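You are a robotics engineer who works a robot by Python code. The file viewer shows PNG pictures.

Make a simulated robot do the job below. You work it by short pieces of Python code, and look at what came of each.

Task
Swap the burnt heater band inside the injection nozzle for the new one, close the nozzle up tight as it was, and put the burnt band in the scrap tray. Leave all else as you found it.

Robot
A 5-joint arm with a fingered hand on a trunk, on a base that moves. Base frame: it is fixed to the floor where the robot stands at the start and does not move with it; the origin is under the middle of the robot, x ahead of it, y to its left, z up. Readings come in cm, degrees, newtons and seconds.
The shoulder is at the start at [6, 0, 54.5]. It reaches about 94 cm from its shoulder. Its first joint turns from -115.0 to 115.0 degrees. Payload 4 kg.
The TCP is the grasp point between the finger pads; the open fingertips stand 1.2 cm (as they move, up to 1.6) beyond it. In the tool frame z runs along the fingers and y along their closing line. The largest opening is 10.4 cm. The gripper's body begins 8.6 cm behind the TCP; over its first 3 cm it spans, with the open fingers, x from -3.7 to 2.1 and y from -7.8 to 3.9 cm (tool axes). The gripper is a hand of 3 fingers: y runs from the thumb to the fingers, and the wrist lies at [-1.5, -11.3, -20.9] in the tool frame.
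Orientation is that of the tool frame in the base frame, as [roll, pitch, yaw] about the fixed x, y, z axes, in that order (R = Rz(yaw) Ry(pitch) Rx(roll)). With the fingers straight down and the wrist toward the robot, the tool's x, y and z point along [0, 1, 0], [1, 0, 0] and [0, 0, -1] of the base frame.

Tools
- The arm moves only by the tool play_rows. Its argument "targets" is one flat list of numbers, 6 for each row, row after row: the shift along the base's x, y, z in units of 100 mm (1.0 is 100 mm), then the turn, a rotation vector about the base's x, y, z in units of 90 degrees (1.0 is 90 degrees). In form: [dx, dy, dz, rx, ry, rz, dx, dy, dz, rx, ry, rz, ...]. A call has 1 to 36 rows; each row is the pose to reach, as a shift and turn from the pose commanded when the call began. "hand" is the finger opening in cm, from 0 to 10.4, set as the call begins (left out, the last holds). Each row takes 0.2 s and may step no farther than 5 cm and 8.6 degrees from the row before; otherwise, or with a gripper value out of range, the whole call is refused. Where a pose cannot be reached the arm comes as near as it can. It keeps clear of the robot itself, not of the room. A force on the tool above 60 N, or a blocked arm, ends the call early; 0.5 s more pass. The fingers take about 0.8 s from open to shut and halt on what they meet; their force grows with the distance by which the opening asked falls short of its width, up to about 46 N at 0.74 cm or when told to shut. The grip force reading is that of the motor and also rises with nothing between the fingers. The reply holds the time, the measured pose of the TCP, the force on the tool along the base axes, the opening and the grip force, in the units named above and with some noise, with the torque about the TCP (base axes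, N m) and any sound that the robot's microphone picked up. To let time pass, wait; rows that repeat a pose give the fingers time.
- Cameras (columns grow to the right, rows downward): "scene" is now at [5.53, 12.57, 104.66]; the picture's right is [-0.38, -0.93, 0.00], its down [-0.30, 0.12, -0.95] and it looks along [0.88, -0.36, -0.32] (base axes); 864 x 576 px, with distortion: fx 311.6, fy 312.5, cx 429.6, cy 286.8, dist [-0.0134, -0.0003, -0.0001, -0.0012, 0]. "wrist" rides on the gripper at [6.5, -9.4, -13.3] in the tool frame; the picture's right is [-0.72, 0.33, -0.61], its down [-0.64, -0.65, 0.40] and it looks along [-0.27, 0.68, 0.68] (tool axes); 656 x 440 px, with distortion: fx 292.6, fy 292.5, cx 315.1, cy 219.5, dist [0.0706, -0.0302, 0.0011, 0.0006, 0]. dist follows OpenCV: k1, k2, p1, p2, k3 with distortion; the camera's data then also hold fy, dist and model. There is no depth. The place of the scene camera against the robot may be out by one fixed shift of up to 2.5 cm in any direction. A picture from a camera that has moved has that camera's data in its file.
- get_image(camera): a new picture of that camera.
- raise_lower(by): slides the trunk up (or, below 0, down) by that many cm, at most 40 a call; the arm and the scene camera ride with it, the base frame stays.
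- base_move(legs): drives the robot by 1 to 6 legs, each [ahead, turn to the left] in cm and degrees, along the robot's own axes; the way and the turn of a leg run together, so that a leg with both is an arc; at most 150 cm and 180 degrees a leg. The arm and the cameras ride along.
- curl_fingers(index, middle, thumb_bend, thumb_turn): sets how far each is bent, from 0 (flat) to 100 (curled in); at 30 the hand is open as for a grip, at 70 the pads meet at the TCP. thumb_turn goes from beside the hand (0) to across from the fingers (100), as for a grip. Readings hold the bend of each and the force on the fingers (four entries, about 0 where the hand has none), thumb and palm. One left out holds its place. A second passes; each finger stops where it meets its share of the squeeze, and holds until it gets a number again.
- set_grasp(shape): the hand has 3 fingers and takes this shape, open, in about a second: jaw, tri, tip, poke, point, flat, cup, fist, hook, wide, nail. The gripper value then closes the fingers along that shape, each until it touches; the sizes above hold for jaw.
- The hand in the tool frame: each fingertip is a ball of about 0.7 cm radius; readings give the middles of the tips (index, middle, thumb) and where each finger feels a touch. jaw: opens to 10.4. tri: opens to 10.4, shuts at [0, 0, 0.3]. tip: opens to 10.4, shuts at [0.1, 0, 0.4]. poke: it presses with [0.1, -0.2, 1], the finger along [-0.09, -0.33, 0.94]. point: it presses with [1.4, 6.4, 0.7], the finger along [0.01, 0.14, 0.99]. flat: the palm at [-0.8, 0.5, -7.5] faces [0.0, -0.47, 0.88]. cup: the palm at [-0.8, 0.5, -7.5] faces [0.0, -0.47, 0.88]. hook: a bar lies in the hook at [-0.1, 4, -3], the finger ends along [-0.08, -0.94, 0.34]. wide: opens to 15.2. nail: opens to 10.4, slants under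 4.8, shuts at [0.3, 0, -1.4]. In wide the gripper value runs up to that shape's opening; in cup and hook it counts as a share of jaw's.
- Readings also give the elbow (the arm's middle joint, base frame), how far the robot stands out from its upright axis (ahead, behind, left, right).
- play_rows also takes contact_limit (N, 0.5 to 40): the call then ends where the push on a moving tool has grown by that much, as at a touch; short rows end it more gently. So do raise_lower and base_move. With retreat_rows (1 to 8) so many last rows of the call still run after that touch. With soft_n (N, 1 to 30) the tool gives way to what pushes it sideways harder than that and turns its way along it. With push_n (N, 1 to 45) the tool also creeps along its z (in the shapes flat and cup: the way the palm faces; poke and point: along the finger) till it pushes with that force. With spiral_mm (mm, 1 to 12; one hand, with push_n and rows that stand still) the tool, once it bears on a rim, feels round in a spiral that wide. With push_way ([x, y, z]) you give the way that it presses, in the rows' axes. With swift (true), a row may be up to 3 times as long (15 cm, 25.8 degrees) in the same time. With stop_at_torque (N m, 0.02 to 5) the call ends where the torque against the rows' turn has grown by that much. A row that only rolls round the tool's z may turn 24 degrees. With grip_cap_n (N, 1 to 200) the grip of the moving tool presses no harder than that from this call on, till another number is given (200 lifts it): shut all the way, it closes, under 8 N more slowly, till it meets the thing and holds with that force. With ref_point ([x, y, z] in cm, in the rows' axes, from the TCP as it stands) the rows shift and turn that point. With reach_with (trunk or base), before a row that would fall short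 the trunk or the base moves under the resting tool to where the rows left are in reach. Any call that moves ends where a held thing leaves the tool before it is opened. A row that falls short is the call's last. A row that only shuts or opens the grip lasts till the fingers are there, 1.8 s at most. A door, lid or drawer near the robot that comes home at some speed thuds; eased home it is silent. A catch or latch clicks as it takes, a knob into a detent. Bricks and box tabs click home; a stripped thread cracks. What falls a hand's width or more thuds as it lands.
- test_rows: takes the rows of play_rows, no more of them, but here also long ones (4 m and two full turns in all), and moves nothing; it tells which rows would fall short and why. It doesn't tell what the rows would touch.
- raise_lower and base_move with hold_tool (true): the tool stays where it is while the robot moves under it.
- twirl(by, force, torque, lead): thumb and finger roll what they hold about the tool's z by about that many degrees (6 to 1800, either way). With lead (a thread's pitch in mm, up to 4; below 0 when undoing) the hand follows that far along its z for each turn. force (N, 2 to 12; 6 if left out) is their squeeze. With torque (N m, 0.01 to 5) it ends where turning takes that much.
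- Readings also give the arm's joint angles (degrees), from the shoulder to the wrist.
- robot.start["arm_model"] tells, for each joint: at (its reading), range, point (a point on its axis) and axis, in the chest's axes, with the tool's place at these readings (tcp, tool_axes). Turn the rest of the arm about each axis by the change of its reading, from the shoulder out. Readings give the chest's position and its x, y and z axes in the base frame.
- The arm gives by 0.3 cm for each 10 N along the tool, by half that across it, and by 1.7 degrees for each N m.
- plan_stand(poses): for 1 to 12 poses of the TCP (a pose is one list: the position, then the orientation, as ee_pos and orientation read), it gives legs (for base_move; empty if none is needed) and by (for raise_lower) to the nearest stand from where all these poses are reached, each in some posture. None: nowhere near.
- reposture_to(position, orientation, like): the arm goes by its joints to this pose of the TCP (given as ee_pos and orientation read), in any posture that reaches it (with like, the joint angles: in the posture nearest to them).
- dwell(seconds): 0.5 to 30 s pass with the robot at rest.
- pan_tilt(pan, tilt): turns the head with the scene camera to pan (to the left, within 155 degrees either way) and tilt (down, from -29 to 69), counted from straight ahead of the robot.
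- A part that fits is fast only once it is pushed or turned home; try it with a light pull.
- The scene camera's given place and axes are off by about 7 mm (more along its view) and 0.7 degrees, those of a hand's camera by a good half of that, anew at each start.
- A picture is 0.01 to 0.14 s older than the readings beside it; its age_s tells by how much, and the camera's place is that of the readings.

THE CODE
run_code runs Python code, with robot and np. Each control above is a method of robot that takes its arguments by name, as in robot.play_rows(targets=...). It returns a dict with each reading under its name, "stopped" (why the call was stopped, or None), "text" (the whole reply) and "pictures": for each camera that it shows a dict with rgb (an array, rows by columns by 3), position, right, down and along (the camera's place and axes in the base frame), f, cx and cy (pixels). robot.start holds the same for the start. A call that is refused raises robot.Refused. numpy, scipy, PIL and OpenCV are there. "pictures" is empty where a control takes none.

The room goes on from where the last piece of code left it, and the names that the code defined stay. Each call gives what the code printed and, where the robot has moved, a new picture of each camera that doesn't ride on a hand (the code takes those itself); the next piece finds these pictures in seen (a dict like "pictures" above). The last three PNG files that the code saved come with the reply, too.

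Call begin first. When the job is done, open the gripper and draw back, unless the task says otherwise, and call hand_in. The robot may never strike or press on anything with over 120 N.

Request:
begin()

```text
The code runs in /workdir/runs/start0.
t: 0.0
ee_pos: [34.92, 3.21, 121.07]
orientation: [122.9, -5.3, 93.0]
contact_force: [0.5, 0.6, 0.5]
ft_torque: [0.01, -0.02, -0.01]
finger_gap: 10.36
grasp_force: 0.0
shape: jaw
bend: [30.0, 30.0, 30.0, 97.0]
finger forces: [0.1, 0.0, 0.1, 0.1, 0.0, 0.0]
fingertips: [[0.64, 5.74, 0.29], [-1.13, 5.9, 0.37], [-0.03, -5.93, 0.22]]
joint angles: [-2.5, -12.9, 0.0, 33.9, 0.0, 64.8, 5.2]
elbow: [2.36, -0.21, 88.41]
trunk travel left (down, up): [-5.8, 93.2]
robot x, y, heading: [-0.28, -0.26, 0.1]
stands out: [39.6, 28.6, 32.6, 32.6]
chest position: [0.02, -0.01, 54.53]
chest axes: [[1.0, 0.0, 0.0], [0.0, 1.0, -0.0001], [0.0, 0.0001, 1.0]]
head pan, tilt: [-22.3, 19.0]
at 0 s; pictures: scene
```

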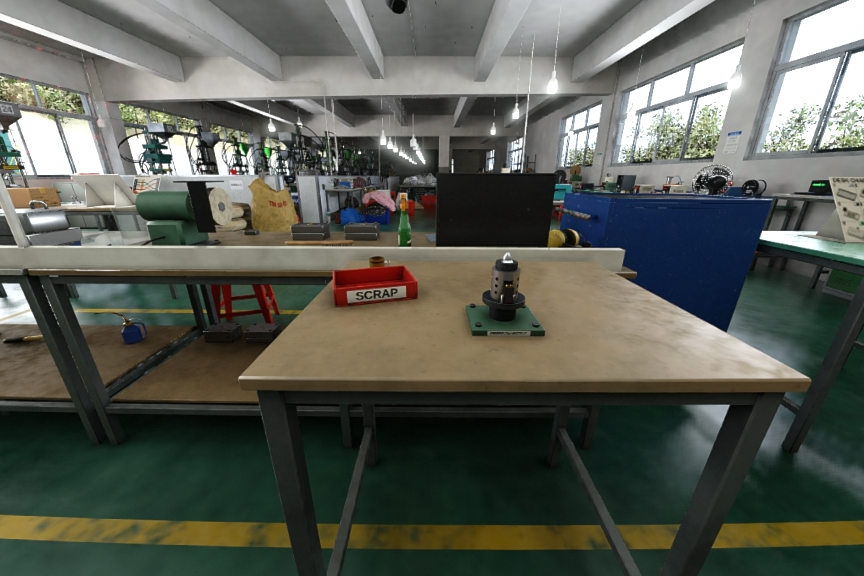

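```python
import cv2, json
from PIL import Image
s=robot.start
for k,v in s.items():
    if k!='pictures': print(k, v)
for k,p in s['pictures'].items():
    print(k,{a:b for a,b in p.items() if a!='rgb'})
im=s['pictures']['scene']['rgb']
Image.fromarray(im[230:360,310:570]).resize((1300,650),Image.LANCZOS).save('z.png')
r=robot.get_image(camera='wrist')
print(r['text'])
Image.fromarray(r['pictures']['wrist']['rgb']).save('w.png')
```

```text
stopped None
text t: 0.0
ee_pos: [34.92, 3.21, 121.07]
orientation: [122.9, -5.3, 93.0]
contact_force: [0.5, 0.6, 0.5]
ft_torque: [0.01, -0.02, -0.01]
finger_gap: 10.36
grasp_force: 0.0
shape: jaw
bend: [30.0, 30.0, 30.0, 97.0]
finger forces: [0.1, 0.0, 0.1, 0.1, 0.0, 0.0]
fingertips: [[0.64, 5.74, 0.29], [-1.13, 5.9, 0.37], [-0.03, -5.93, 0.22]]
joint angles: [-2.5, -12.9, 0.0, 33.9, 0.0, 64.8, 5.2]
elbow: [2.36, -0.21, 88.41]
trunk travel left (down, up): [-5.8, 93.2]
robot x, y, heading: [-0.28, -0.26, 0.1]
stands out: [39.6, 28.6, 32.6, 32.6]
chest position: [0.02, -0.01, 54.53]
chest axes: [[1.0, 0.0, 0.0], [0.0, 1.0, -0.0001], [0.0, 0.0001, 1.0]]
head pan, tilt: [-22.3, 19.0]
t 0.0
ee_pos [34.92, 3.21, 121.07]
orientation [122.9, -5.3, 93.0]
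contact_force [0.5, 0.6, 0.5]
ft_torque [0.01, -0.02, -0.01]
finger_gap 10.36
grasp_force 0.0
shape jaw
bend [30.0, 30.0, 30.0, 97.0]
finger forces [0.1, 0.0, 0.1, 0.1, 0.0, 0.0]
fingertips [[0.64, 5.74, 0.29], [-1.13, 5.9, 0.37], [-0.03, -5.93, 0.22]]
joint angles [-2.5, -12.9, 0.0, 33.9, 0.0, 64.8, 5.2]
elbow [2.36, -0.21, 88.41]
trunk travel left (down, up) [-5.8, 93.2]
robot x, y, heading [-0.28, -0.26, 0.1]
stands out [39.6, 28.6, 32.6, 32.6]
chest position [0.02, -0.01, 54.53]
chest axes [[1.0, 0.0, 0.0], [0.0, 1.0, -0.0001], [0.0, 0.0001, 1.0]]
head pan, tilt [-22.3, 19.0]
arm_model {'at': [-2.54, -12.88, 0.0, 33.94, 0.0, 64.82, 5.24], 'range': [[-112.0, 112.0], [-18.0, 155.0], [0.0, 0.0], [2.0, 147.0], [0.0, 0.0], [-115.0, 115.0], [-172.0, 172.0]], 'point': [[6.0, 0.0, -9.99], [6.0, 0.0, 0.01], [3.73, -0.11, 9.93], [2.08, -0.18, 33.92], [2.67, -0.16, 45.86], [11.33, 0.23, 68.36], [18.3, 0.54, 68.86]], 'axis': [[0.0, 0.0001, -1.0], [-0.0443, 0.999, 0.0001], [0.0, 0.0, 0.0], [-0.0443, 0.999, 0.0001], [0.0, 0.0, 0.0], [-0.0443, 0.999, 0.0001], [0.9964, 0.0442, 0.072]], 'slides': [False, False, False, False, False, False, False], 'tcp': [34.94, 3.1, 66.69], 'tool_axes': [[-0.0507, 0.9945, 0.0912], [0.5457, -0.0488, 0.8365], [0.8364, 0.0922, -0.5403]]}
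scene {'position': array([  5.53,  12.57, 104.66]), 'right': array([-3.787e-01, -9.255e-01,  1.000e-04]), 'down': array([-0.3007,  0.1229, -0.9458]), 'along': array([ 0.8753, -0.3582, -0.3248]), 'f': 311.6, 'cx': 429.6, 'cy': 286.8, 'fy': 312.5, 'dist': array([-0.0134, -0.0003, -0.0001, -0.0012,  0.    ]), 'model': 'radial', 'age_s': 0.014}
wrist {'position': array([ 18.29,   8.73, 121.03]), 'right': array([-0.2988, -0.7875,  0.539 ]), 'down': array([ 0.0136, -0.5682, -0.8227]), 'along': array([ 0.9542, -0.2385,  0.1805]), 'f': 292.6, 'cx': 315.1, 'cy': 219.5, 'fy': 292.5, 'dist': array([ 0.0706, -0.0302,  0.0011,  0.0006,  0.    ]), 'model': 'radial', 'age_s': 0.042}
taken
at 0 s; pictures: z.png, w.png
```

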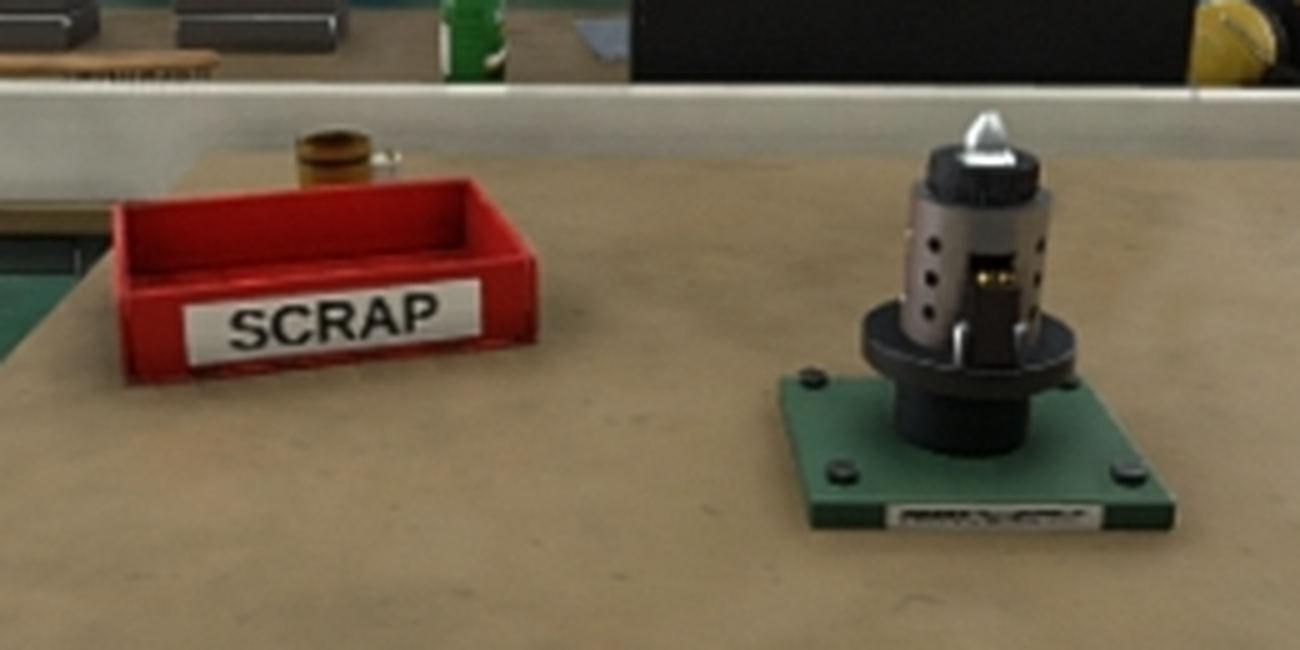

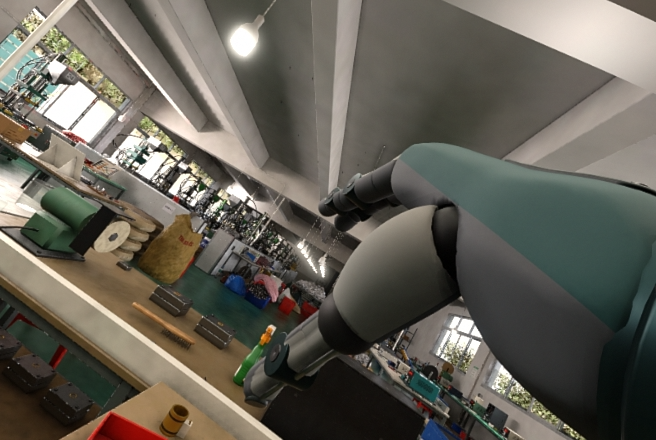

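```python
from scipy.spatial.transform import Rotation as Rot
def ray(p,u,v):
    K=np.array([[p['f'],0,p['cx']],[0,p.get('fy',p['f']),p['cy']],[0,0,1]])
    q=cv2.undistortPoints(np.array([[[u,v]]],float),K,np.array(p['dist'],float))[0,0]
    d=q[0]*np.array(p['right'])+q[1]*np.array(p['down'])+np.array(p['along'])
    return np.array(p['position'],float),d/np.linalg.norm(d)
def onz(p,u,v,z):
    o,d=ray(p,u,v); return o+d*(z-o[2])/d[2]
def proj(p,X):
    X=np.atleast_2d(np.array(X,float))-np.array(p['position'])
    C=np.stack([X@p['right'],X@p['down'],X@p['along']],1)
    K=np.array([[p['f'],0,p['cx']],[0,p.get('fy',p['f']),p['cy']],[0,0,1]])
    return cv2.projectPoints(C,np.zeros(3),np.zeros(3),K,np.array(p['dist'],float))[0][:,0]
def tri(obs):
    A=np.zeros((3,3));b=np.zeros(3)
    rs=[ray(*o) for o in obs]
    for o,d in rs:
        M=np.eye(3)-np.outer(d,d);A+=M;b+=M@o
    X=np.linalg.solve(A,b)
    return X,[float(np.linalg.norm(np.cross(X-o,d))) for o,d in rs]
def zoom(p,u0,v0,u1,v1,name,k=None,grid=True,gamma=1.0):
    im=p['rgb'][v0:v1,u0:u1]
    if gamma!=1.0: im=(255*(im/255.)**gamma).astype(np.uint8)
    if k is None: k=max(1,int(min(1300/(u1-u0),950/(v1-v0))))
    im=cv2.resize(im,None,fx=k,fy=k,interpolation=cv2.INTER_CUBIC).copy()
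    if grid:
        st=10 if k>=6 else 20 if k>=3 else 50
        for u in range((u0//st+1)*st,u1,st):
            x=int((u-u0+.5)*k); cv2.line(im,(x,0),(x,8),(255,255,0),1); cv2.putText(im,str(u),(x-12,20),0,.4,(255,255,0),1)
        for v in range((v0//st+1)*st,v1,st):
            y=int((v-v0+.5)*k); cv2.line(im,(0,y),(8,y),(255,255,0),1); cv2.putText(im,str(v),(10,y+4),0,.4,(255,255,0),1)
    Image.fromarray(im).save(name); return k
def pic(c): return robot.get_image(camera=c)['pictures'][c]
def brief(r):
    print({k:r.get(k) for k in ['t','stopped','ee_pos','orientation','contact_force','ft_torque','finger_gap','grasp_force','joint angles','robot x, y, heading']})
S0=robot.start['pictures']['scene']
r=robot.raise_lower(by=30); brief(r)
r=robot.pan_tilt(pan=-25,tilt=42)
S1=pic('scene'); print({a:b for a,b in S1.items() if a!='rgb'})
```

```text
{'t': 4.2, 'stopped': None, 'ee_pos': [34.89, 3.07, 151.17], 'orientation': [122.9, -5.3, 93.0], 'contact_force': [0.4, -0.2, 0.7], 'ft_torque': [0.0, 0.0, -0.02], 'finger_gap': 10.36, 'grasp_force': 0.0, 'joint angles': [-2.5, -12.3, 0.0, 32.8, 0.0, 65.4, 5.2], 'robot x, y, heading': [-0.28, -0.26, 0.1]}
{'position': array([  3.81,  12.73, 129.79]), 'right': array([-4.215e-01, -9.068e-01,  1.000e-04]), 'down': array([-0.6076,  0.2824, -0.7423]), 'along': array([ 0.6732, -0.3129, -0.67  ]), 'f': 311.6, 'cx': 429.6, 'cy': 286.8, 'fy': 312.5, 'dist': array([-0.0134, -0.0003, -0.0001, -0.0012,  0.    ]), 'model': 'radial', 'age_s': 0.03}
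at 5 s; pictures: scene
```

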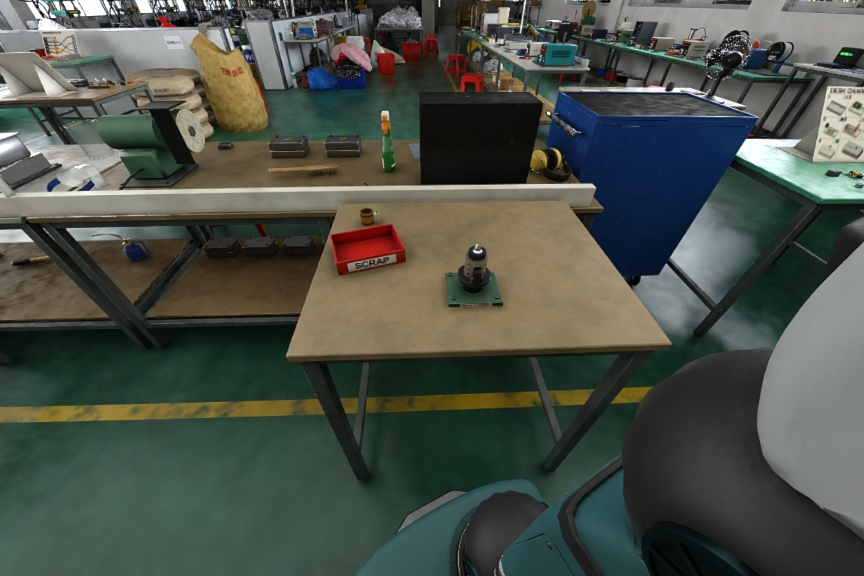

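```python
zoom(S1,320,190,520,320,'z1.png')
zoom(S0,320,230,560,350,'z0.png')
for n,a,b in [('FL',(239,377),(286,356)),('FR',(811,379),(671,344)),('tip',(507.5,253),(477,244)),('plateFL',(472,330.5),(448.5,304)),('plateFR',(545,330.5),(503,302.5)),('band',(377,257),(366.5,211))]:
    print(n,tri([(S0,*a),(S1,*b)]))
```

```text
FL (array([47.54476239, 22.7350324 , 79.98511267]), [0.045436944122916344, 0.04543694412291972])
FR (array([ 17.90848716, -47.007358  ,  80.15173605]), [0.06276360319086224, 0.06276360319087008])
tip (array([ 48.61597652, -19.18284791,  92.91629151]), [0.17786547742250475, 0.17786547742248893])
plateFL (array([ 45.8451065 , -11.45407722,  81.09989839]), [0.058098299254309094, 0.058098299254314895])
plateFR (array([ 41.08216756, -22.52312382,  81.19984334]), [0.05519035590957667, 0.05519035590958705])
band (array([86.68559466, -5.35527238, 84.98714536]), [0.005229779441898672, 0.005229779441894013])
at 5 s; pictures: z1.png, z0.png
```

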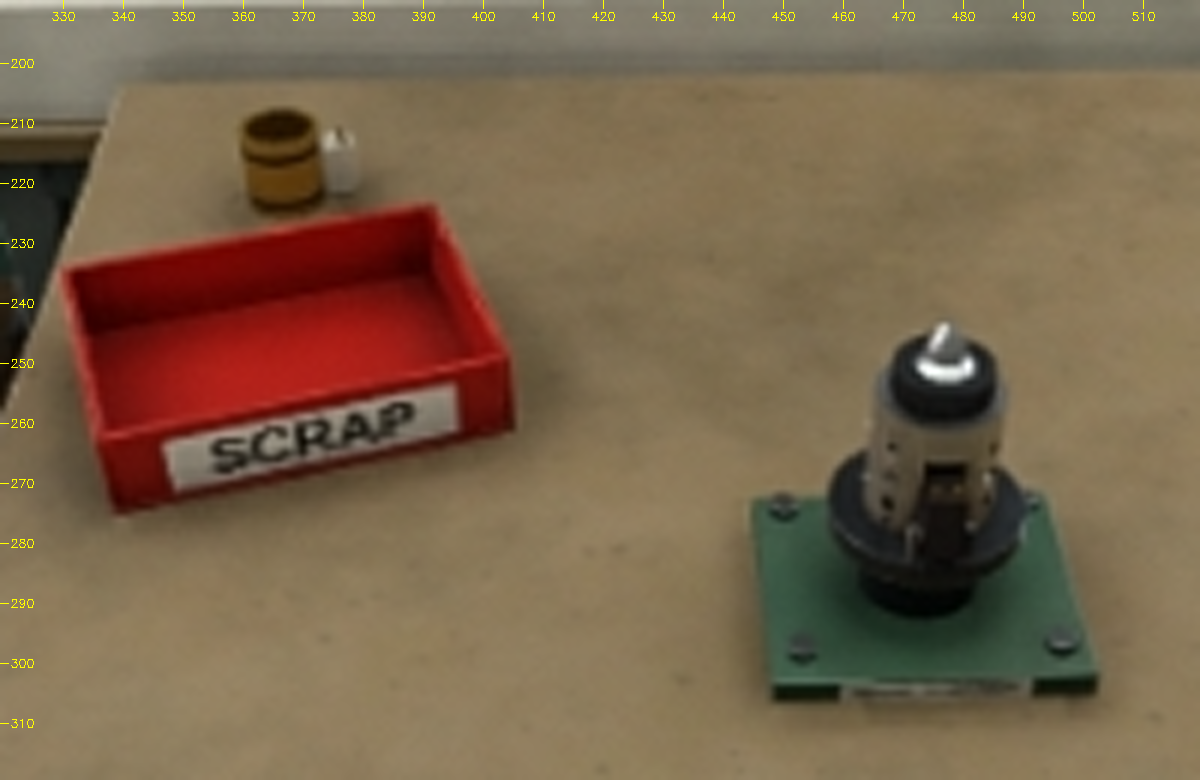

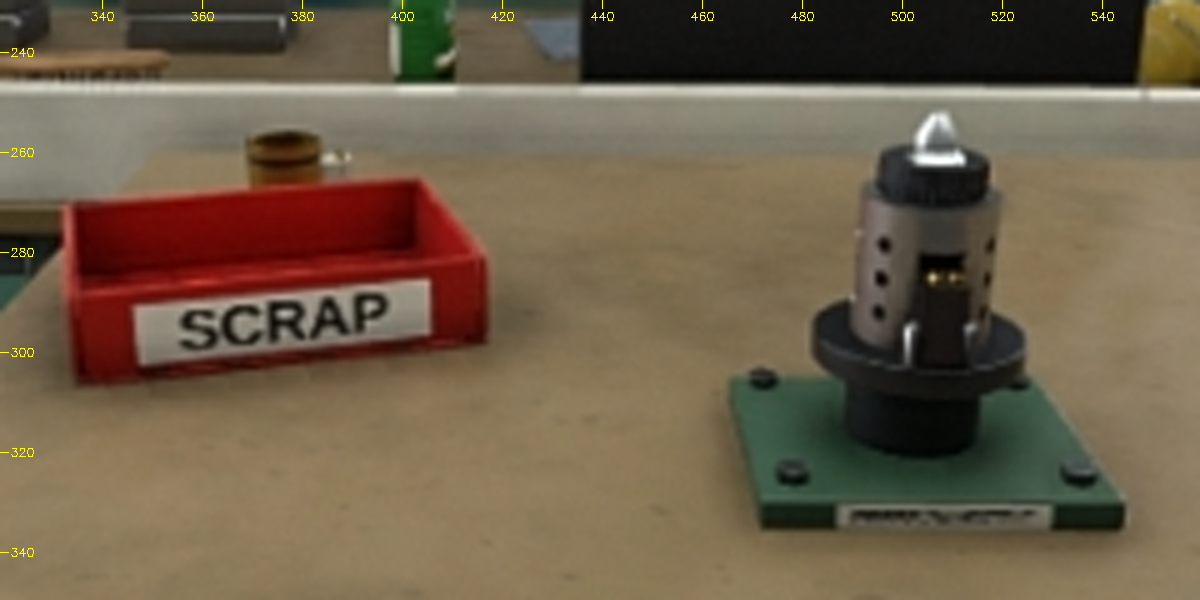

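```python
from scipy.optimize import least_squares
AM=robot.start['arm_model']
IDX=[0,1,3,5,6]
def fk_chest(q):
    # q: 7 angles
    R=np.array(AM['tool_axes']).T.copy(); p=np.array(AM['tcp'],float)
    pts={}
    for i in IDX[::-1]:
        a=np.array(AM['axis'][i]);a=a/np.linalg.norm(a);c=np.array(AM['point'][i])
        Q=Rot.from_rotvec(a*np.radians(q[i]-AM['at'][i])).as_matrix()
        p=c+Q@(p-c);R=Q@R
        for k in pts: pts[k]=c+Q@(pts[k]-c)
        pts[i]=c
    return p,R,pts
def fk(q,st):
    p,R,pts=fk_chest(q);C=np.array(st['chest axes']).T;c=np.array(st['chest position'])
    return c+C@p,C@R,{k:c+C@v for k,v in pts.items()}
def Rof(o): return Rot.from_euler('xyz',o,degrees=True).as_matrix()
def eul(R): return Rot.from_matrix(R).as_euler('xyz',degrees=True)
def state(): return robot.dwell(seconds=0.5)
st=state(); print(st['text'])
p,R,pts=fk(st['joint angles'],st);print(p,eul(R),pts)
print(np.array(AM['tool_axes'])@np.array(AM['axis'][6]))
for q1 in [0]:
    p,R,pts=fk_chest([0,30,0,90,0,10,0]);print(p,R.round(3),pts)
```

```text
t: 6.0
ee_pos: [34.93, 3.09, 151.14]
orientation: [122.9, -5.3, 93.0]
contact_force: [-0.6, 0.8, 0.0]
mean force: [0.05, -0.04, 0.09]
ft_torque: [0.0, -0.02, 0.0]
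finger_gap: 10.36
grasp_force: 0.1
shape: jaw
bend: [30.0, 30.0, 30.0, 97.0]
finger forces: [0.0, 0.1, 0.0, 0.1, 0.0, 0.0]
fingertips: [[0.64, 5.74, 0.29], [-1.13, 5.9, 0.37], [-0.03, -5.93, 0.22]]
joint angles: [-2.5, -12.5, 0.0, 33.1, 0.0, 65.2, 5.2]
elbow: [2.16, -0.06, 118.17]
trunk travel left (down, up): [-35.8, 63.2]
robot x, y, heading: [-0.28, -0.26, 0.1]
stands out: [39.6, 28.6, 32.6, 32.6]
chest position: [0.02, -0.06, 84.27]
chest axes: [[1.0, 0.0, 0.0], [0.0, 1.0, -0.0001], [0.0, 0.0001, 1.0]]
head pan, tilt: [-24.9, 42.1]
[ 34.91290163   3.02195917 151.09004235] [122.77744847  -5.18472654  92.88446299] {6: array([ 18.26791182,   0.47600889, 153.23819305]), 5: array([ 11.29840128,   0.17085568, 152.72848297]), 3: array([  2.32464879,  -0.22406121, 118.21529681]), 1: array([ 6.02000070e+00, -5.99990002e-02,  8.42800000e+01]), 0: array([ 6.0200e+00, -6.0999e-02,  7.4280e+01])}
[5.8200000e-06 6.0180652e-01 7.9856260e-01]
[74.54523365  1.50559144 -4.79424717] [[ 0.     0.974  0.225]
 [ 1.     0.     0.   ]
 [ 0.     0.225 -0.974]] {6: array([ 6.41385545e+01, -3.32186529e-04,  8.53186716e+00]), 5: array([ 5.87818994e+01, -1.66548720e-03,  1.30300051e+01]), 3: array([ 2.61992161e+01, -5.85287824e-03,  2.75287268e+01]), 1: array([ 6.00004432e+00, -9.82473945e-07,  9.99999990e-03]), 0: array([ 6.  ,  0.  , -9.99])}
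at 6 s; pictures: scene
```

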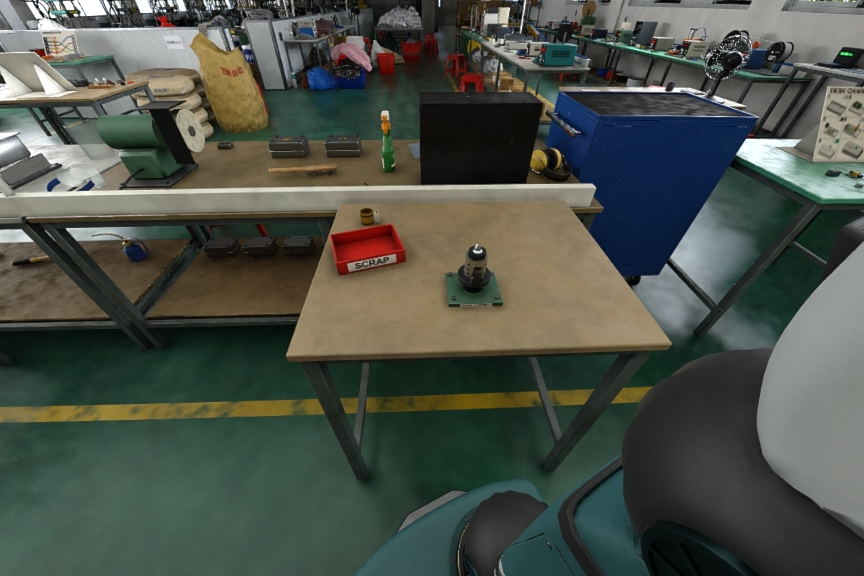

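```python
ST=[st]
def upd(r):
    if 'joint angles' in r: ST[0]=r
    return r
def ik(pos,phi,roll,st=None,q0=None):
    st=st or ST[0]
    q0=q0 if q0 is not None else st['joint angles']
    def mk(x): return [x[0],x[1],0,x[2],0,phi-x[1]-x[2],roll]
    f=lambda x: fk(mk(x),st)[0]-pos
    s=least_squares(f,[q0[0],q0[1],max(q0[3],20)])
    q=mk(s.x);p,R,pts=fk(q,st)
    return q,R,np.linalg.norm(p-pos)
def cur():
    s=ST[0];q=s['joint angles'];return np.array(s['ee_pos']),q[1]+q[3]+q[5],q[6]
def Rdown_phi():
    return least_squares(lambda x: fk_chest([0,30,0,90,0,x[0]-120,0])[1][0,2],[143]).x[0]
PH=Rdown_phi();print(PH)
def rows_to(pos,phi=None,roll=0,step=3.0,astep=6.0,hold=0):
    p0,ph0,r0=cur();phi=PH if phi is None else phi;pos=np.array(pos,float)
    q,R0,e=ik(p0,ph0,r0)
    q1,R1,e1=ik(pos,phi,roll)
    R0=Rof(ST[0]['orientation'])
    if e1>0.05: raise Exception('unreach %s %s'%(e1,q1))
    ang=max(np.degrees(Rot.from_matrix(R1@R0.T).magnitude()),abs(phi-ph0)+abs(roll-r0)*0.7)
    n=int(max(1,np.ceil(np.linalg.norm(pos-p0)/step),np.ceil(ang/astep)))
    out=[]
    for i in range(1,n+1):
        t=i/n;p=p0+t*(pos-p0);q,R,e=ik(p,ph0+t*(phi-ph0),r0+t*(roll-r0),q0=q)
        out.append((p,R))
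    return out+[out[-1]]*hold,q1
def play(poses,**kw):
    p0=np.array(ST[0]['ee_pos']);R0=Rof(ST[0]['orientation'])
    T=[]
    for p,R in poses: T+=list((p-p0)/10)+list(Rot.from_matrix(R@R0.T).as_rotvec()/(np.pi/2))
    return upd(robot.play_rows(targets=[float(x) for x in T],**kw))
def go(pos,phi=None,roll=0,step=3.0,astep=6.0,hold=0,quiet=False,**kw):
    while True:
        poses,q1=rows_to(pos,phi,roll,step,astep,hold)
        r=play(poses[:36],**kw)
        if len(poses)<=36 or r['stopped']: break
    if not quiet: brief(r)
    return r
print(ik(np.array([48.6,-19.2,110]),PH,0))
print(ik(np.array([48.6,-19.2,90]),PH,0))
r=go([48.6,-19.2,112]); print(r['text']); print(r['pictures'].keys())
W1=pic('wrist');Image.fromarray(W1['rgb']).save('w.png')
```

```text
143.00403809866555
([np.float64(26.05235444401819), np.float64(-3.0377096099963987), 0, np.float64(78.44098308636326), 0, np.float64(67.60076462229868), 0], array([[ 4.39190207e-01,  8.98380994e-01,  1.50605664e-05],
       [ 8.98348568e-01, -4.39105648e-01,  3.08072603e-05],
       [ 2.22302236e-05,  3.68326711e-05, -9.99994949e-01]]), np.float64(1.0272197169172842e-13))
([np.float64(26.052356899986464), np.float64(-5.531596480772178), 0, np.float64(113.68189542254724), 0, np.float64(34.853739156890484), 0], array([[ 4.39190246e-01,  8.98380975e-01,  1.50605677e-05],
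       [ 8.98348549e-01, -4.39105686e-01,  3.08072596e-05],
       [ 2.22302236e-05,  3.68326711e-05, -9.99994949e-01]]), np.float64(1.3758912914591674e-12))
{'t': 6.8, 'stopped': None, 'ee_pos': [36.65, 0.53, 146.6], 'orientation': [129.5, -4.7, 87.3], 'contact_force': [0.3, -0.8, -0.5], 'ft_torque': [-0.01, -0.01, 0.0], 'finger_gap': 10.36, 'grasp_force': 0.1, 'joint angles': [2.4, -16.9, 0.0, 45.1, 0.0, 64.4, 4.7], 'robot x, y, heading': [-0.28, -0.26, 0.1]}
t: 6.8
ee_pos: [36.65, 0.53, 146.6]
orientation: [129.5, -4.7, 87.3]
contact_force: [0.3, -0.8, -0.5]
ft_torque: [-0.01, -0.01, 0.0]
finger_gap: 10.36
grasp_force: 0.1
shape: jaw
bend: [30.0, 30.0, 30.0, 97.0]
finger forces: [0.0, 0.0, 0.0, 0.1, 0.0, 0.0]
fingertips: [[0.64, 5.74, 0.29], [-1.13, 5.9, 0.37], [-0.03, -5.93, 0.22]]
joint angles: [2.4, -16.9, 0.0, 45.1, 0.0, 64.4, 4.7]
elbow: [-0.29, 0.18, 117.98]
out of reach, approached as far as the arm can: row 2 (row 2: the arm would meet the robot's body; short by 0.4 cm and 1.0 degrees)
joints allow a turn about the tool's z of: [0.0, 0.0]
trunk travel left (down, up): [-35.8, 63.2]
robot x, y, heading: [-0.28, -0.26, 0.1]
stands out: [41.6, 28.6, 32.6, 32.6]
chest position: [0.04, -0.06, 84.27]
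chest axes: [[1.0, 0.0, -0.0002], [0.0, 1.0, -0.0001], [0.0002, 0.0001, 1.0]]
head pan, tilt: [-24.9, 42.1]
dict_keys([])
at 7 s; pictures: scene, w.png
```

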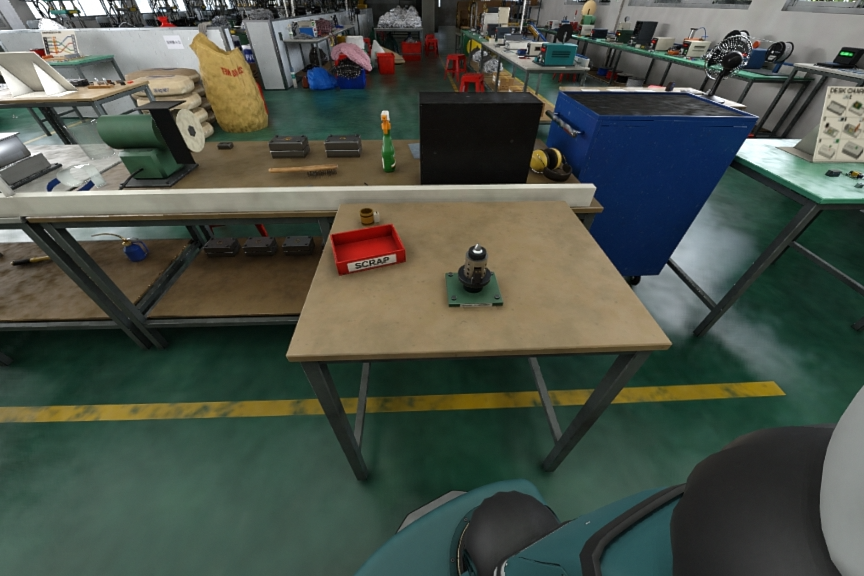

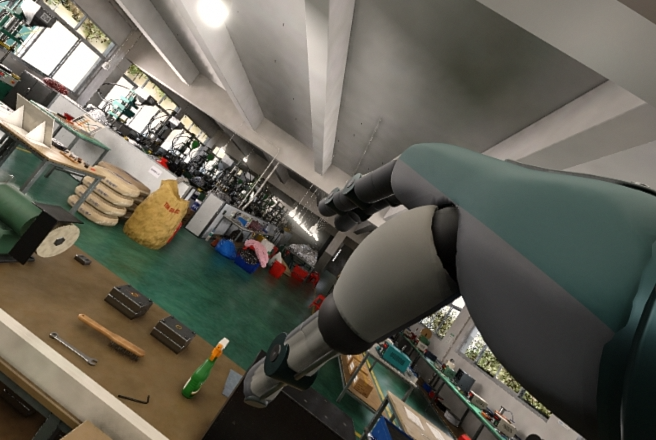

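```python
def gojoint(q1,step=3.0,astep=6.0,quiet=False,**kw):
    st=ST[0];q0=np.array(st['joint angles']);q1=np.array(q1,float)
    for n in range(1,100):
        P=[fk(q0+(q1-q0)*i/n,st)[:2] for i in range(n+1)]
        if all(np.linalg.norm(P[i+1][0]-P[i][0])<=step and np.degrees(Rot.from_matrix(P[i+1][1]@P[i][1].T).magnitude())<=astep for i in range(n)): break
    P=P[1:]
    while P:
        r=play(P[:36],**kw);P=P[36:]
        if r['stopped']:break
    if not quiet: brief(r)
    chk(r)
    return r
def chk(r):
    for l in r['text'].split('\n'):
        k=l.split(':')[0]
        if k not in ['t','ee_pos','orientation','contact_force','mean force','ft_torque','finger_gap','grasp_force','shape','bend','finger forces','fingertips','joint angles','elbow','trunk travel left (down, up)','robot x, y, heading','stands out','chest position','chest axes','head pan, tilt',"joints allow a turn about the tool's z of"]: print('>>',l)
q,R,e=ik(np.array([48.6,-19.2,110]),PH,0)
r=gojoint(q)
W1=pic('wrist');Image.fromarray(W1['rgb']).save('w.png')
```

```text
{'t': 10.5, 'stopped': None, 'ee_pos': [48.42, -19.23, 109.85], 'orientation': [179.8, 0.3, 64.0], 'contact_force': [-0.9, 0.3, 0.5], 'ft_torque': [0.03, 0.0, -0.02], 'finger_gap': 10.36, 'grasp_force': 0.0, 'joint angles': [26.3, -3.3, 0.0, 79.2, 0.0, 67.0, -0.5], 'robot x, y, heading': [-0.28, -0.26, 0.1]}
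at 10 s; pictures: scene, w.png
```

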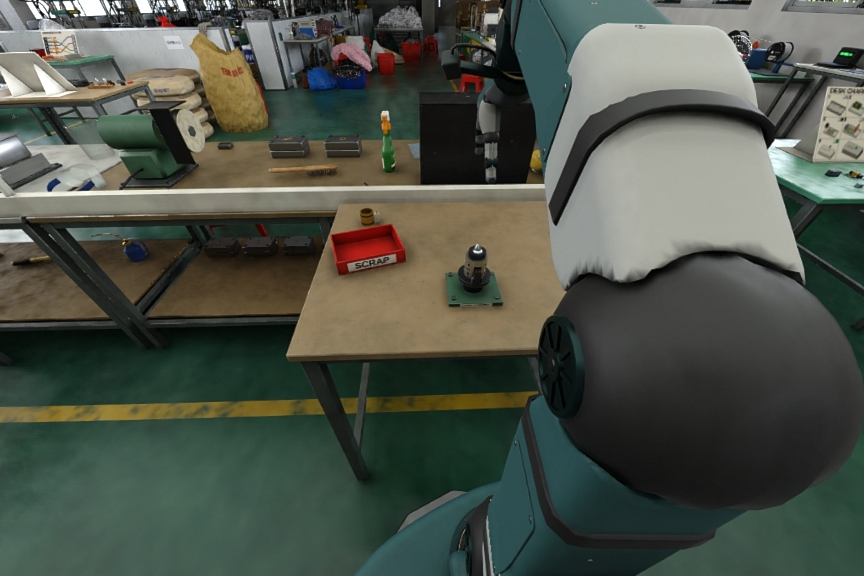

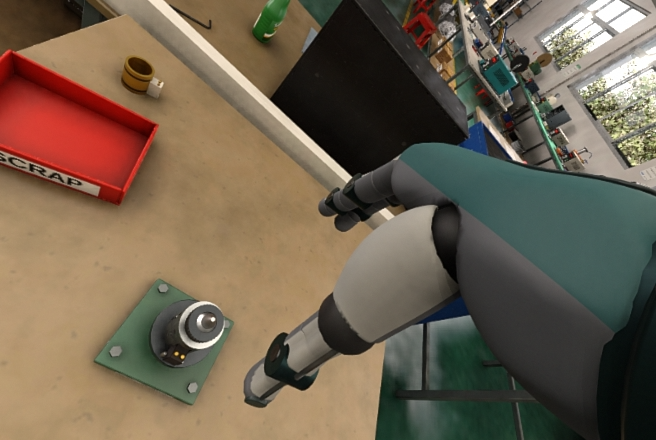

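```python
def strip(p): return p
V=[W1]
for pos in [[48.6,-19.2,100],[44,-24,99],[54,-16,99]]:
    r=go(pos,hold=2);chk(r)
    V.append(pic('wrist'))
for i,p in enumerate(V[1:]):
    c=proj(p,[48.6,-19.2,87])[0];print(c)
    u,v=int(c[0]),int(c[1])
    zoom(p,max(0,u-110),max(0,v-100),min(656,u+110),min(440,v+100),f'v{i}.png',gamma=0.8)
```

```text
{'t': 11.8, 'stopped': None, 'ee_pos': [48.61, -19.33, 100.1], 'orientation': [179.9, 0.2, 64.0], 'contact_force': [0.1, -0.6, -0.2], 'ft_torque': [0.02, 0.01, -0.02], 'finger_gap': 10.36, 'grasp_force': 0.1, 'joint angles': [26.2, -6.6, 0.0, 98.6, 0.0, 50.9, -0.4], 'robot x, y, heading': [-0.28, -0.26, 0.1]}
{'t': 13.2, 'stopped': None, 'ee_pos': [44.07, -23.84, 99.06], 'orientation': [-179.7, -0.3, 55.6], 'contact_force': [-0.9, -1.3, -0.9], 'ft_torque': [0.01, 0.01, 0.01], 'finger_gap': 10.36, 'grasp_force': 0.0, 'joint angles': [34.0, -9.6, 0.0, 103.2, 0.0, 49.7, 0.5], 'robot x, y, heading': [-0.28, -0.26, 0.1]}
{'t': 14.8, 'stopped': None, 'ee_pos': [53.88, -16.02, 98.83], 'orientation': [-179.9, 0.3, 70.1], 'contact_force': [0.9, 0.0, 1.1], 'ft_torque': [-0.02, 0.0, -0.02], 'finger_gap': 10.36, 'grasp_force': 0.1, 'joint angles': [20.2, -0.4, 0.0, 94.2, 0.0, 49.2, -0.3], 'robot x, y, heading': [-0.28, -0.26, 0.1]}
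[217.25731956 316.57672275]
[170.59592166 260.44911778]
[244.95314088 392.0786238 ]
at 15 s; pictures: scene, v0.png, v1.png, v2.png
```

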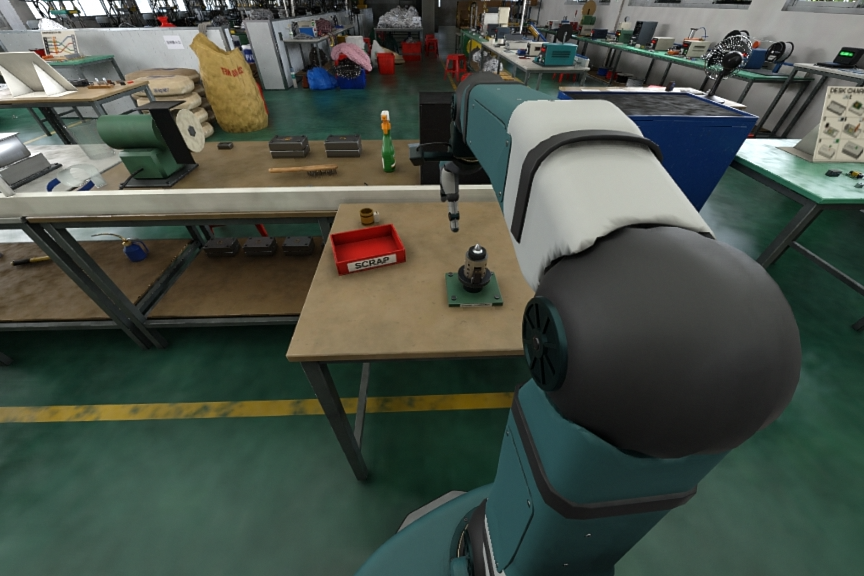

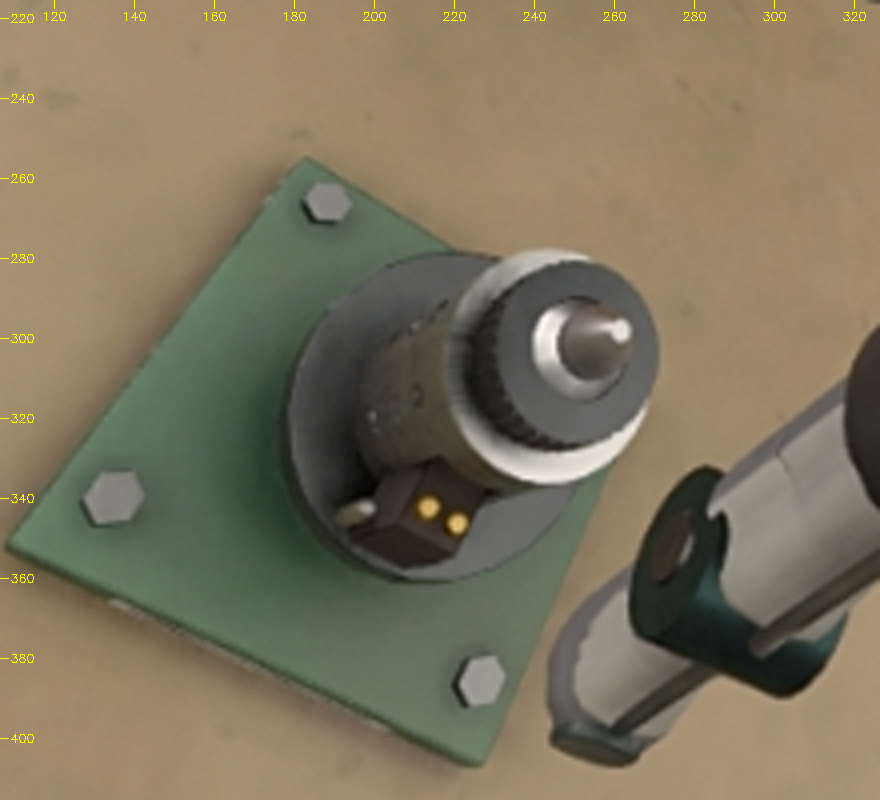

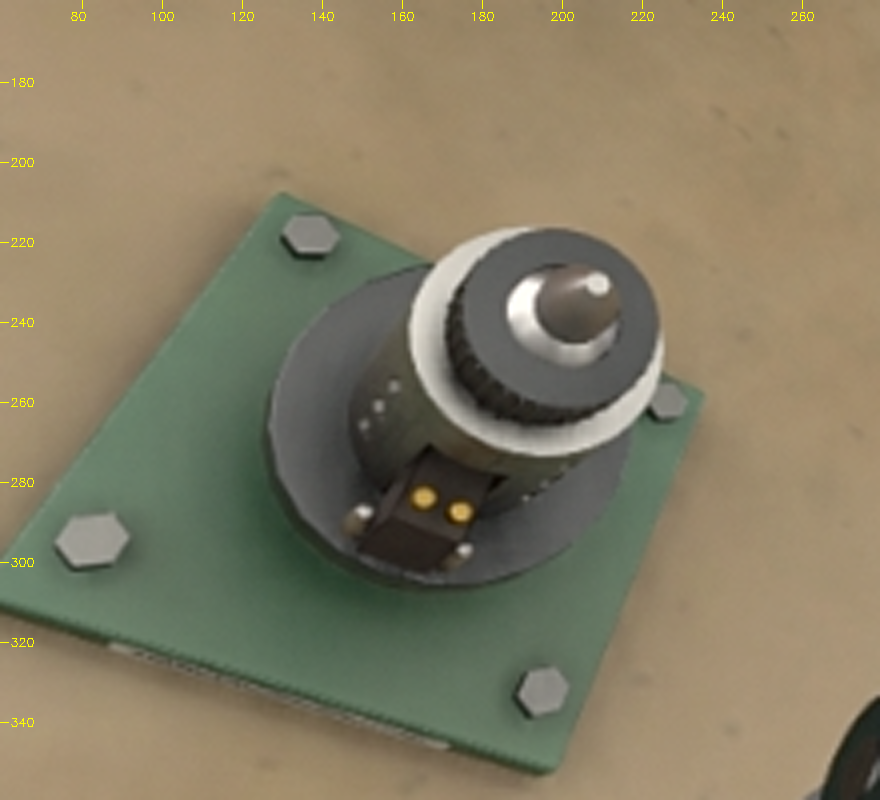

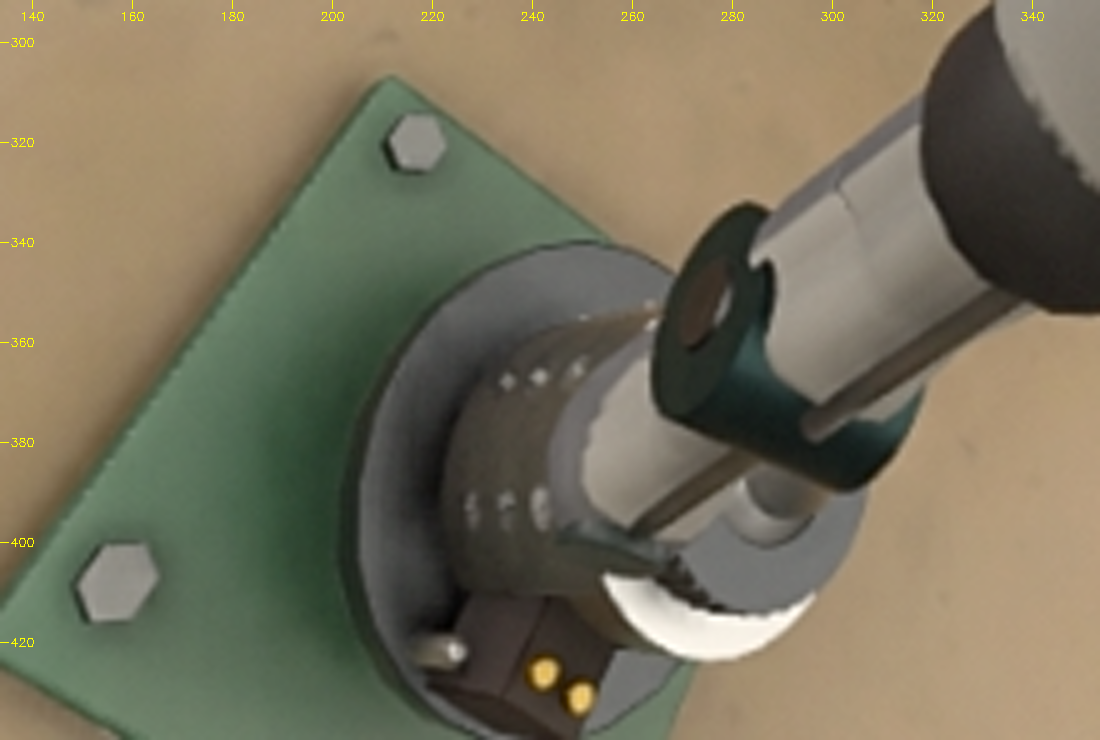

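```python
F={'tip':{1:(261.75,297.75),2:(208.75,230.5)},
'bFL':{1:(134.75,339.75),2:(82.5,294.5),3:(157.1,407.7)},
'bBL':{1:(188.25,265.75),2:(137.25,218),3:(216.9,319.9)},
'bFR':{1:(226.75,385.5),2:(195,332.25)},
'tL':{1:(213.5,342.25),2:(165.5,283.75),3:(242.3,426.1)},
'tR':{1:(220.75,346.25),2:(174.75,287.25),3:(249.5,430.7)},
'pL':{1:(198,342.5),2:(150.75,287.5),3:(224.9,421.7)}}
for k,o in F.items():
    X,e=tri([(V[i],*uv) for i,uv in o.items()]);print(k,X.round(2),np.round(e,3))
zoom(W1,100,40,190,120,'z1.png',gamma=0.8)
zoom(W1,130,270,250,390,'z0.png',gamma=0.8)
```

```text
tip [ 48.96 -20.12  93.04] [0.046 0.046]
bFL [ 47.17 -14.29  81.75] [0.035 0.114 0.148]
bBL [ 54.53 -17.26  81.85] [0.041 0.087 0.125]
bFR [ 43.51 -23.02  81.95] [0.039 0.039]
tL [ 46.42 -18.79  88.15] [0.034 0.092 0.119]
tR [ 46.17 -19.46  88.08] [0.041 0.085 0.117]
pL [ 46.58 -18.17  86.41] [0.041 0.094 0.134]
at 15 s; pictures: z1.png, z0.png
```

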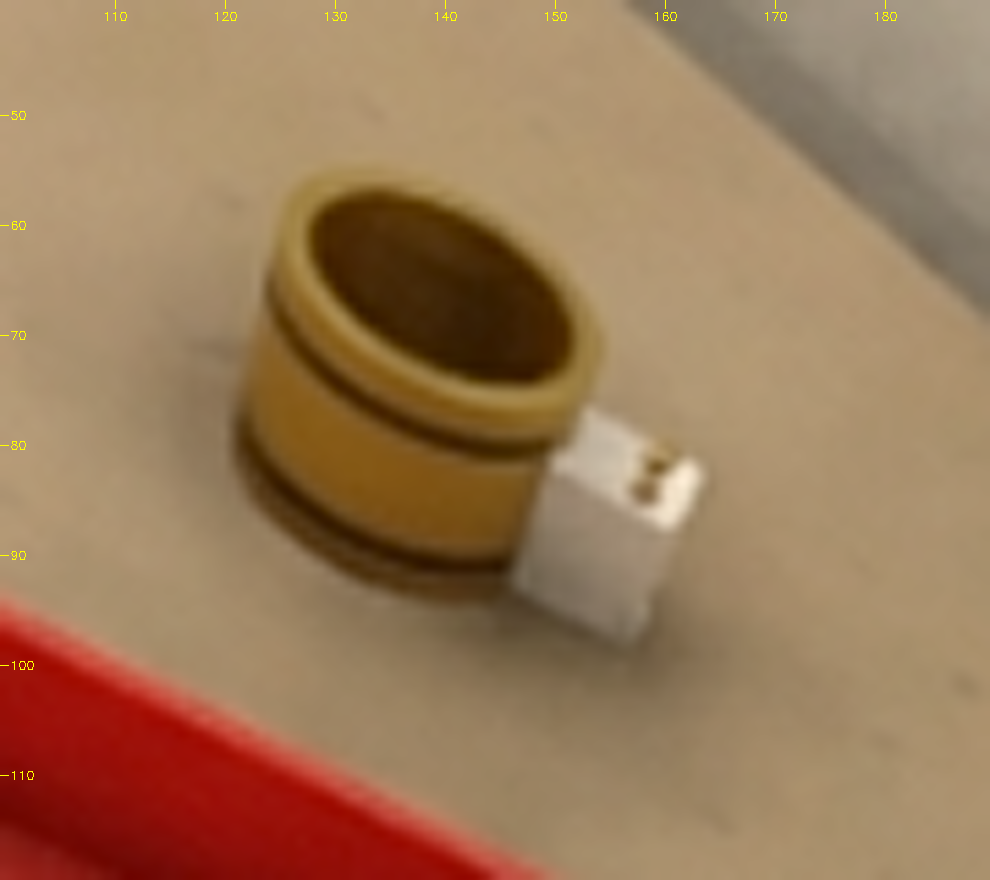

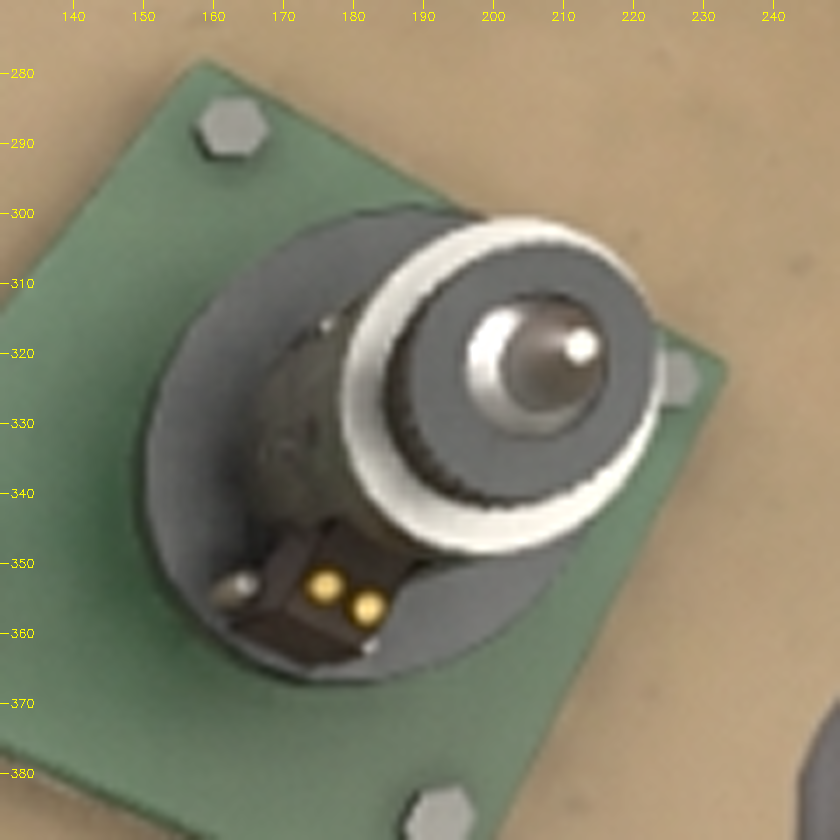

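```python
def camfit():
    # nominal camera in the tool frame from a picture
    r=upd(robot.get_image(camera='wrist'));p=r['pictures']['wrist'];s=ST[0]
    R=Rof(s['orientation']);return R.T@(p['position']-np.array(s['ee_pos'])),R.T@np.stack([p['right'],p['down'],p['along']],1)
CP,CR=camfit();print(CP,CR)
HP=np.array([[x,y,z] for x in(-2.8,2.4) for y in (-6.8,0,7.4) for z in (-12.9,-6,1.3)]+[[6.5,-9.4,-13.3],[9,-9.4,-11],[-1.5,-11.3,-20.9]])
def viewpose(X,phi,roll,dist,uv=(180,220)):
    d=np.array([(uv[0]-315)/292.6,(uv[1]-219.5)/292.5,1]);d/=np.linalg.norm(d)
    t=CP+CR@d*dist
    def mk(x): return [x[0],x[1],0,x[2],0,phi-x[1]-x[2],roll]
    def f(x):
        p,R,_=fk(mk(x),ST[0]);return p+R@t-X
    s=least_squares(f,[20,10,80]);q=mk(s.x);p,R,_=fk(q,ST[0])
    H=p+HP@R.T
    return np.array(q),p,H,np.linalg.norm(s.fun)
NZ=np.array([49,-20.1,87])
for phi,roll,dist,uv in [(143,0,24,(150,150)),(125,0,28,(150,300)),(160,0,28,(200,120)),(143,35,28,(170,220)),(143,-35,28,(170,220)),(170,50,28,(170,220)),(170,-50,28,(170,220)),(180,90,28,(170,220)),(180,-90,28,(170,220)),(160,-70,28,(300,80)),(143,-25,28,(100,350))]:
    q,p,H,e=viewpose(NZ,phi,roll,dist,uv)
    print(phi,roll,q.round(0),p.round(1),'minz',H[:,2].min().round(1),'dn',np.linalg.norm(H-[49,-20,91],axis=1).min().round(1),round(e,2))
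```

```text
[  6.38735694  -9.42184449 -13.17720068] [[-0.71990081 -0.64015168 -0.26823576]
 [ 0.32419501 -0.65184222  0.68555631]
 [-0.61370579  0.40659567  0.67671828]]
143 0 [ 42. -15.   0. 118.   0.  40.   0.] [ 37.8 -26.6  92.8] minz 91.5 dn 10.6 0.0
125 0 [ 33. -21.   0. 117.   0.  28.   0.] [ 43.8 -23.2 100.6] minz 97.3 dn 9.2 0.0
160 0 [ 42. -11.   0. 105.   0.  65.   0.] [ 35.2 -24.   95.8] minz 92.4 dn 10.0 0.0
143 35 [ 40. -24.   0. 123.   0.  44.  35.] [ 36.7 -21.9  95.1] minz 92.2 dn 10.5 0.0
143 -35 [ 30.  -6.   0.  96.   0.  53. -35.] [ 46.3 -24.1 101. ] minz 98.3 dn 8.7 0.0
170 50 [40. -4.  0. 96.  0. 78. 50.] [ 39.  -22.8  97.5] minz 92.3 dn 9.7 0.0
170 -50 [ 26.  29.   0.  48.   0.  93. -50.] [ 54.2 -25.4  99.8] minz 94.6 dn 9.0 0.0
180 90 [34. -4.  0. 95.  0. 90. 90.] [ 39.7 -18.5  98.4] minz 92.9 dn 9.4 0.0
180 -90 [ 16.  38.   0.  37.   0. 106. -90.] [ 58.3 -18.7  98.4] minz 92.9 dn 9.4 0.0
160 -70 [ 39.   2.   0.  91.   0.  67. -70.] [ 40.1 -31.4  96.7] minz 91.4 dn 8.0 0.0
143 -25 [ 24.   8.   0.  79.   0.  57. -25.] [ 55.6 -22.6 102.3] minz 100.1 dn 9.8 0.0
at 15 s; pictures: none, as the robot has not moved
```

```python
r=upd(robot.raise_lower(by=10));brief(r)
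HD=np.array([[x,y,z] for x in(-2.8,0,2.4) for y in np.linspace(-6.8,7.4,7) for z in (-12.9,-9,-6,-3,1.3)]+[[6.5,-9.4,-13.3],[9,-9.4,-11],[-1.5,-11.3,-20.9]])
def clear(q0,q1,c=(49,-20.1)):
    m=99
    for t in np.linspace(0,1,25):
        p,R,_=fk(np.array(q0)*(1-t)+t*np.array(q1),ST[0]);H=p+HD@R.T
        dr=np.maximum(np.linalg.norm(H[:,:2]-c,axis=1)-4,0);dz=np.maximum(H[:,2]-93,0)
        m=min(m,np.hypot(dr,dz).min(),H[:,2].min()-85)
    return m
def snap():
    r=upd(robot.dwell(seconds=0.5));p=pic('wrist');p['st']=r;return p
CAL=[]
for phi,roll,dist,uv in [(143,0,25,(150,150)),(125,0,28,(150,300)),(143,35,30,(170,220)),(170,50,30,(170,220)),(180,85,30,(170,220)),(160,0,30,(200,120)),(143,-35,28,(170,220)),(160,-70,30,(300,80)),(180,-90,30,(170,220)),(170,-50,30,(170,220)),(143,-25,28,(100,350))]:
    q,p,H,e=viewpose(NZ,phi,roll,dist,uv)
    c=clear(ST[0]['joint angles'],q);print(phi,roll,q.round(0),round(c,1))
    if c<2.5 or q[1]<-15: continue
    r=gojoint(q,quiet=True)
    CAL.append(snap())
ims=[cv2.resize(p['rgb'],None,fx=.66,fy=.66,interpolation=cv2.INTER_AREA) for p in CAL]
while len(ims)%3: ims.append(ims[0]*0)
Image.fromarray(np.vstack([np.hstack(ims[i:i+3]) for i in range(0,len(ims),3)])).save('m.png')
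```

```text
{'t': 16.6, 'stopped': None, 'ee_pos': [53.93, -15.93, 108.7], 'orientation': [180.0, 0.3, 70.1], 'contact_force': [0.2, 0.5, 0.5], 'ft_torque': [0.03, -0.02, 0.01], 'finger_gap': 10.36, 'grasp_force': 0.0, 'joint angles': [20.1, -0.4, 0.0, 93.9, 0.0, 49.5, -0.3], 'robot x, y, heading': [-0.28, -0.26, 0.1]}
143 0 [ 42. -12.   0. 131.   0.  24.   0.] 3.5
125 0 [ 34. -18.   0. 131.   0.  12.   0.] 4.0
143 35 [ 41. -24.   0. 136.   0.  31.  35.] 5.8
170 50 [ 40.  -4.   0. 109.   0.  65.  50.] 5.3
180 85 [ 36.  -3.   0. 106.   0.  77.  85.] 6.3
160 0 [ 42. -11.   0. 119.   0.  52.   0.] 6.0
143 -35 [ 30.  -5.   0. 111.   0.  37. -35.] 3.3
160 -70 [ 40.   2.   0. 105.   0.  53. -70.] 2.6
180 -90 [ 16.  33.   0.  58.   0.  89. -90.] 1.4
170 -50 [ 26.  26.   0.  66.   0.  78. -50.] 3.2
143 -25 [ 24.   7.   0.  95.   0.  41. -25.] 6.5
at 37 s; pictures: scene, m.png
```

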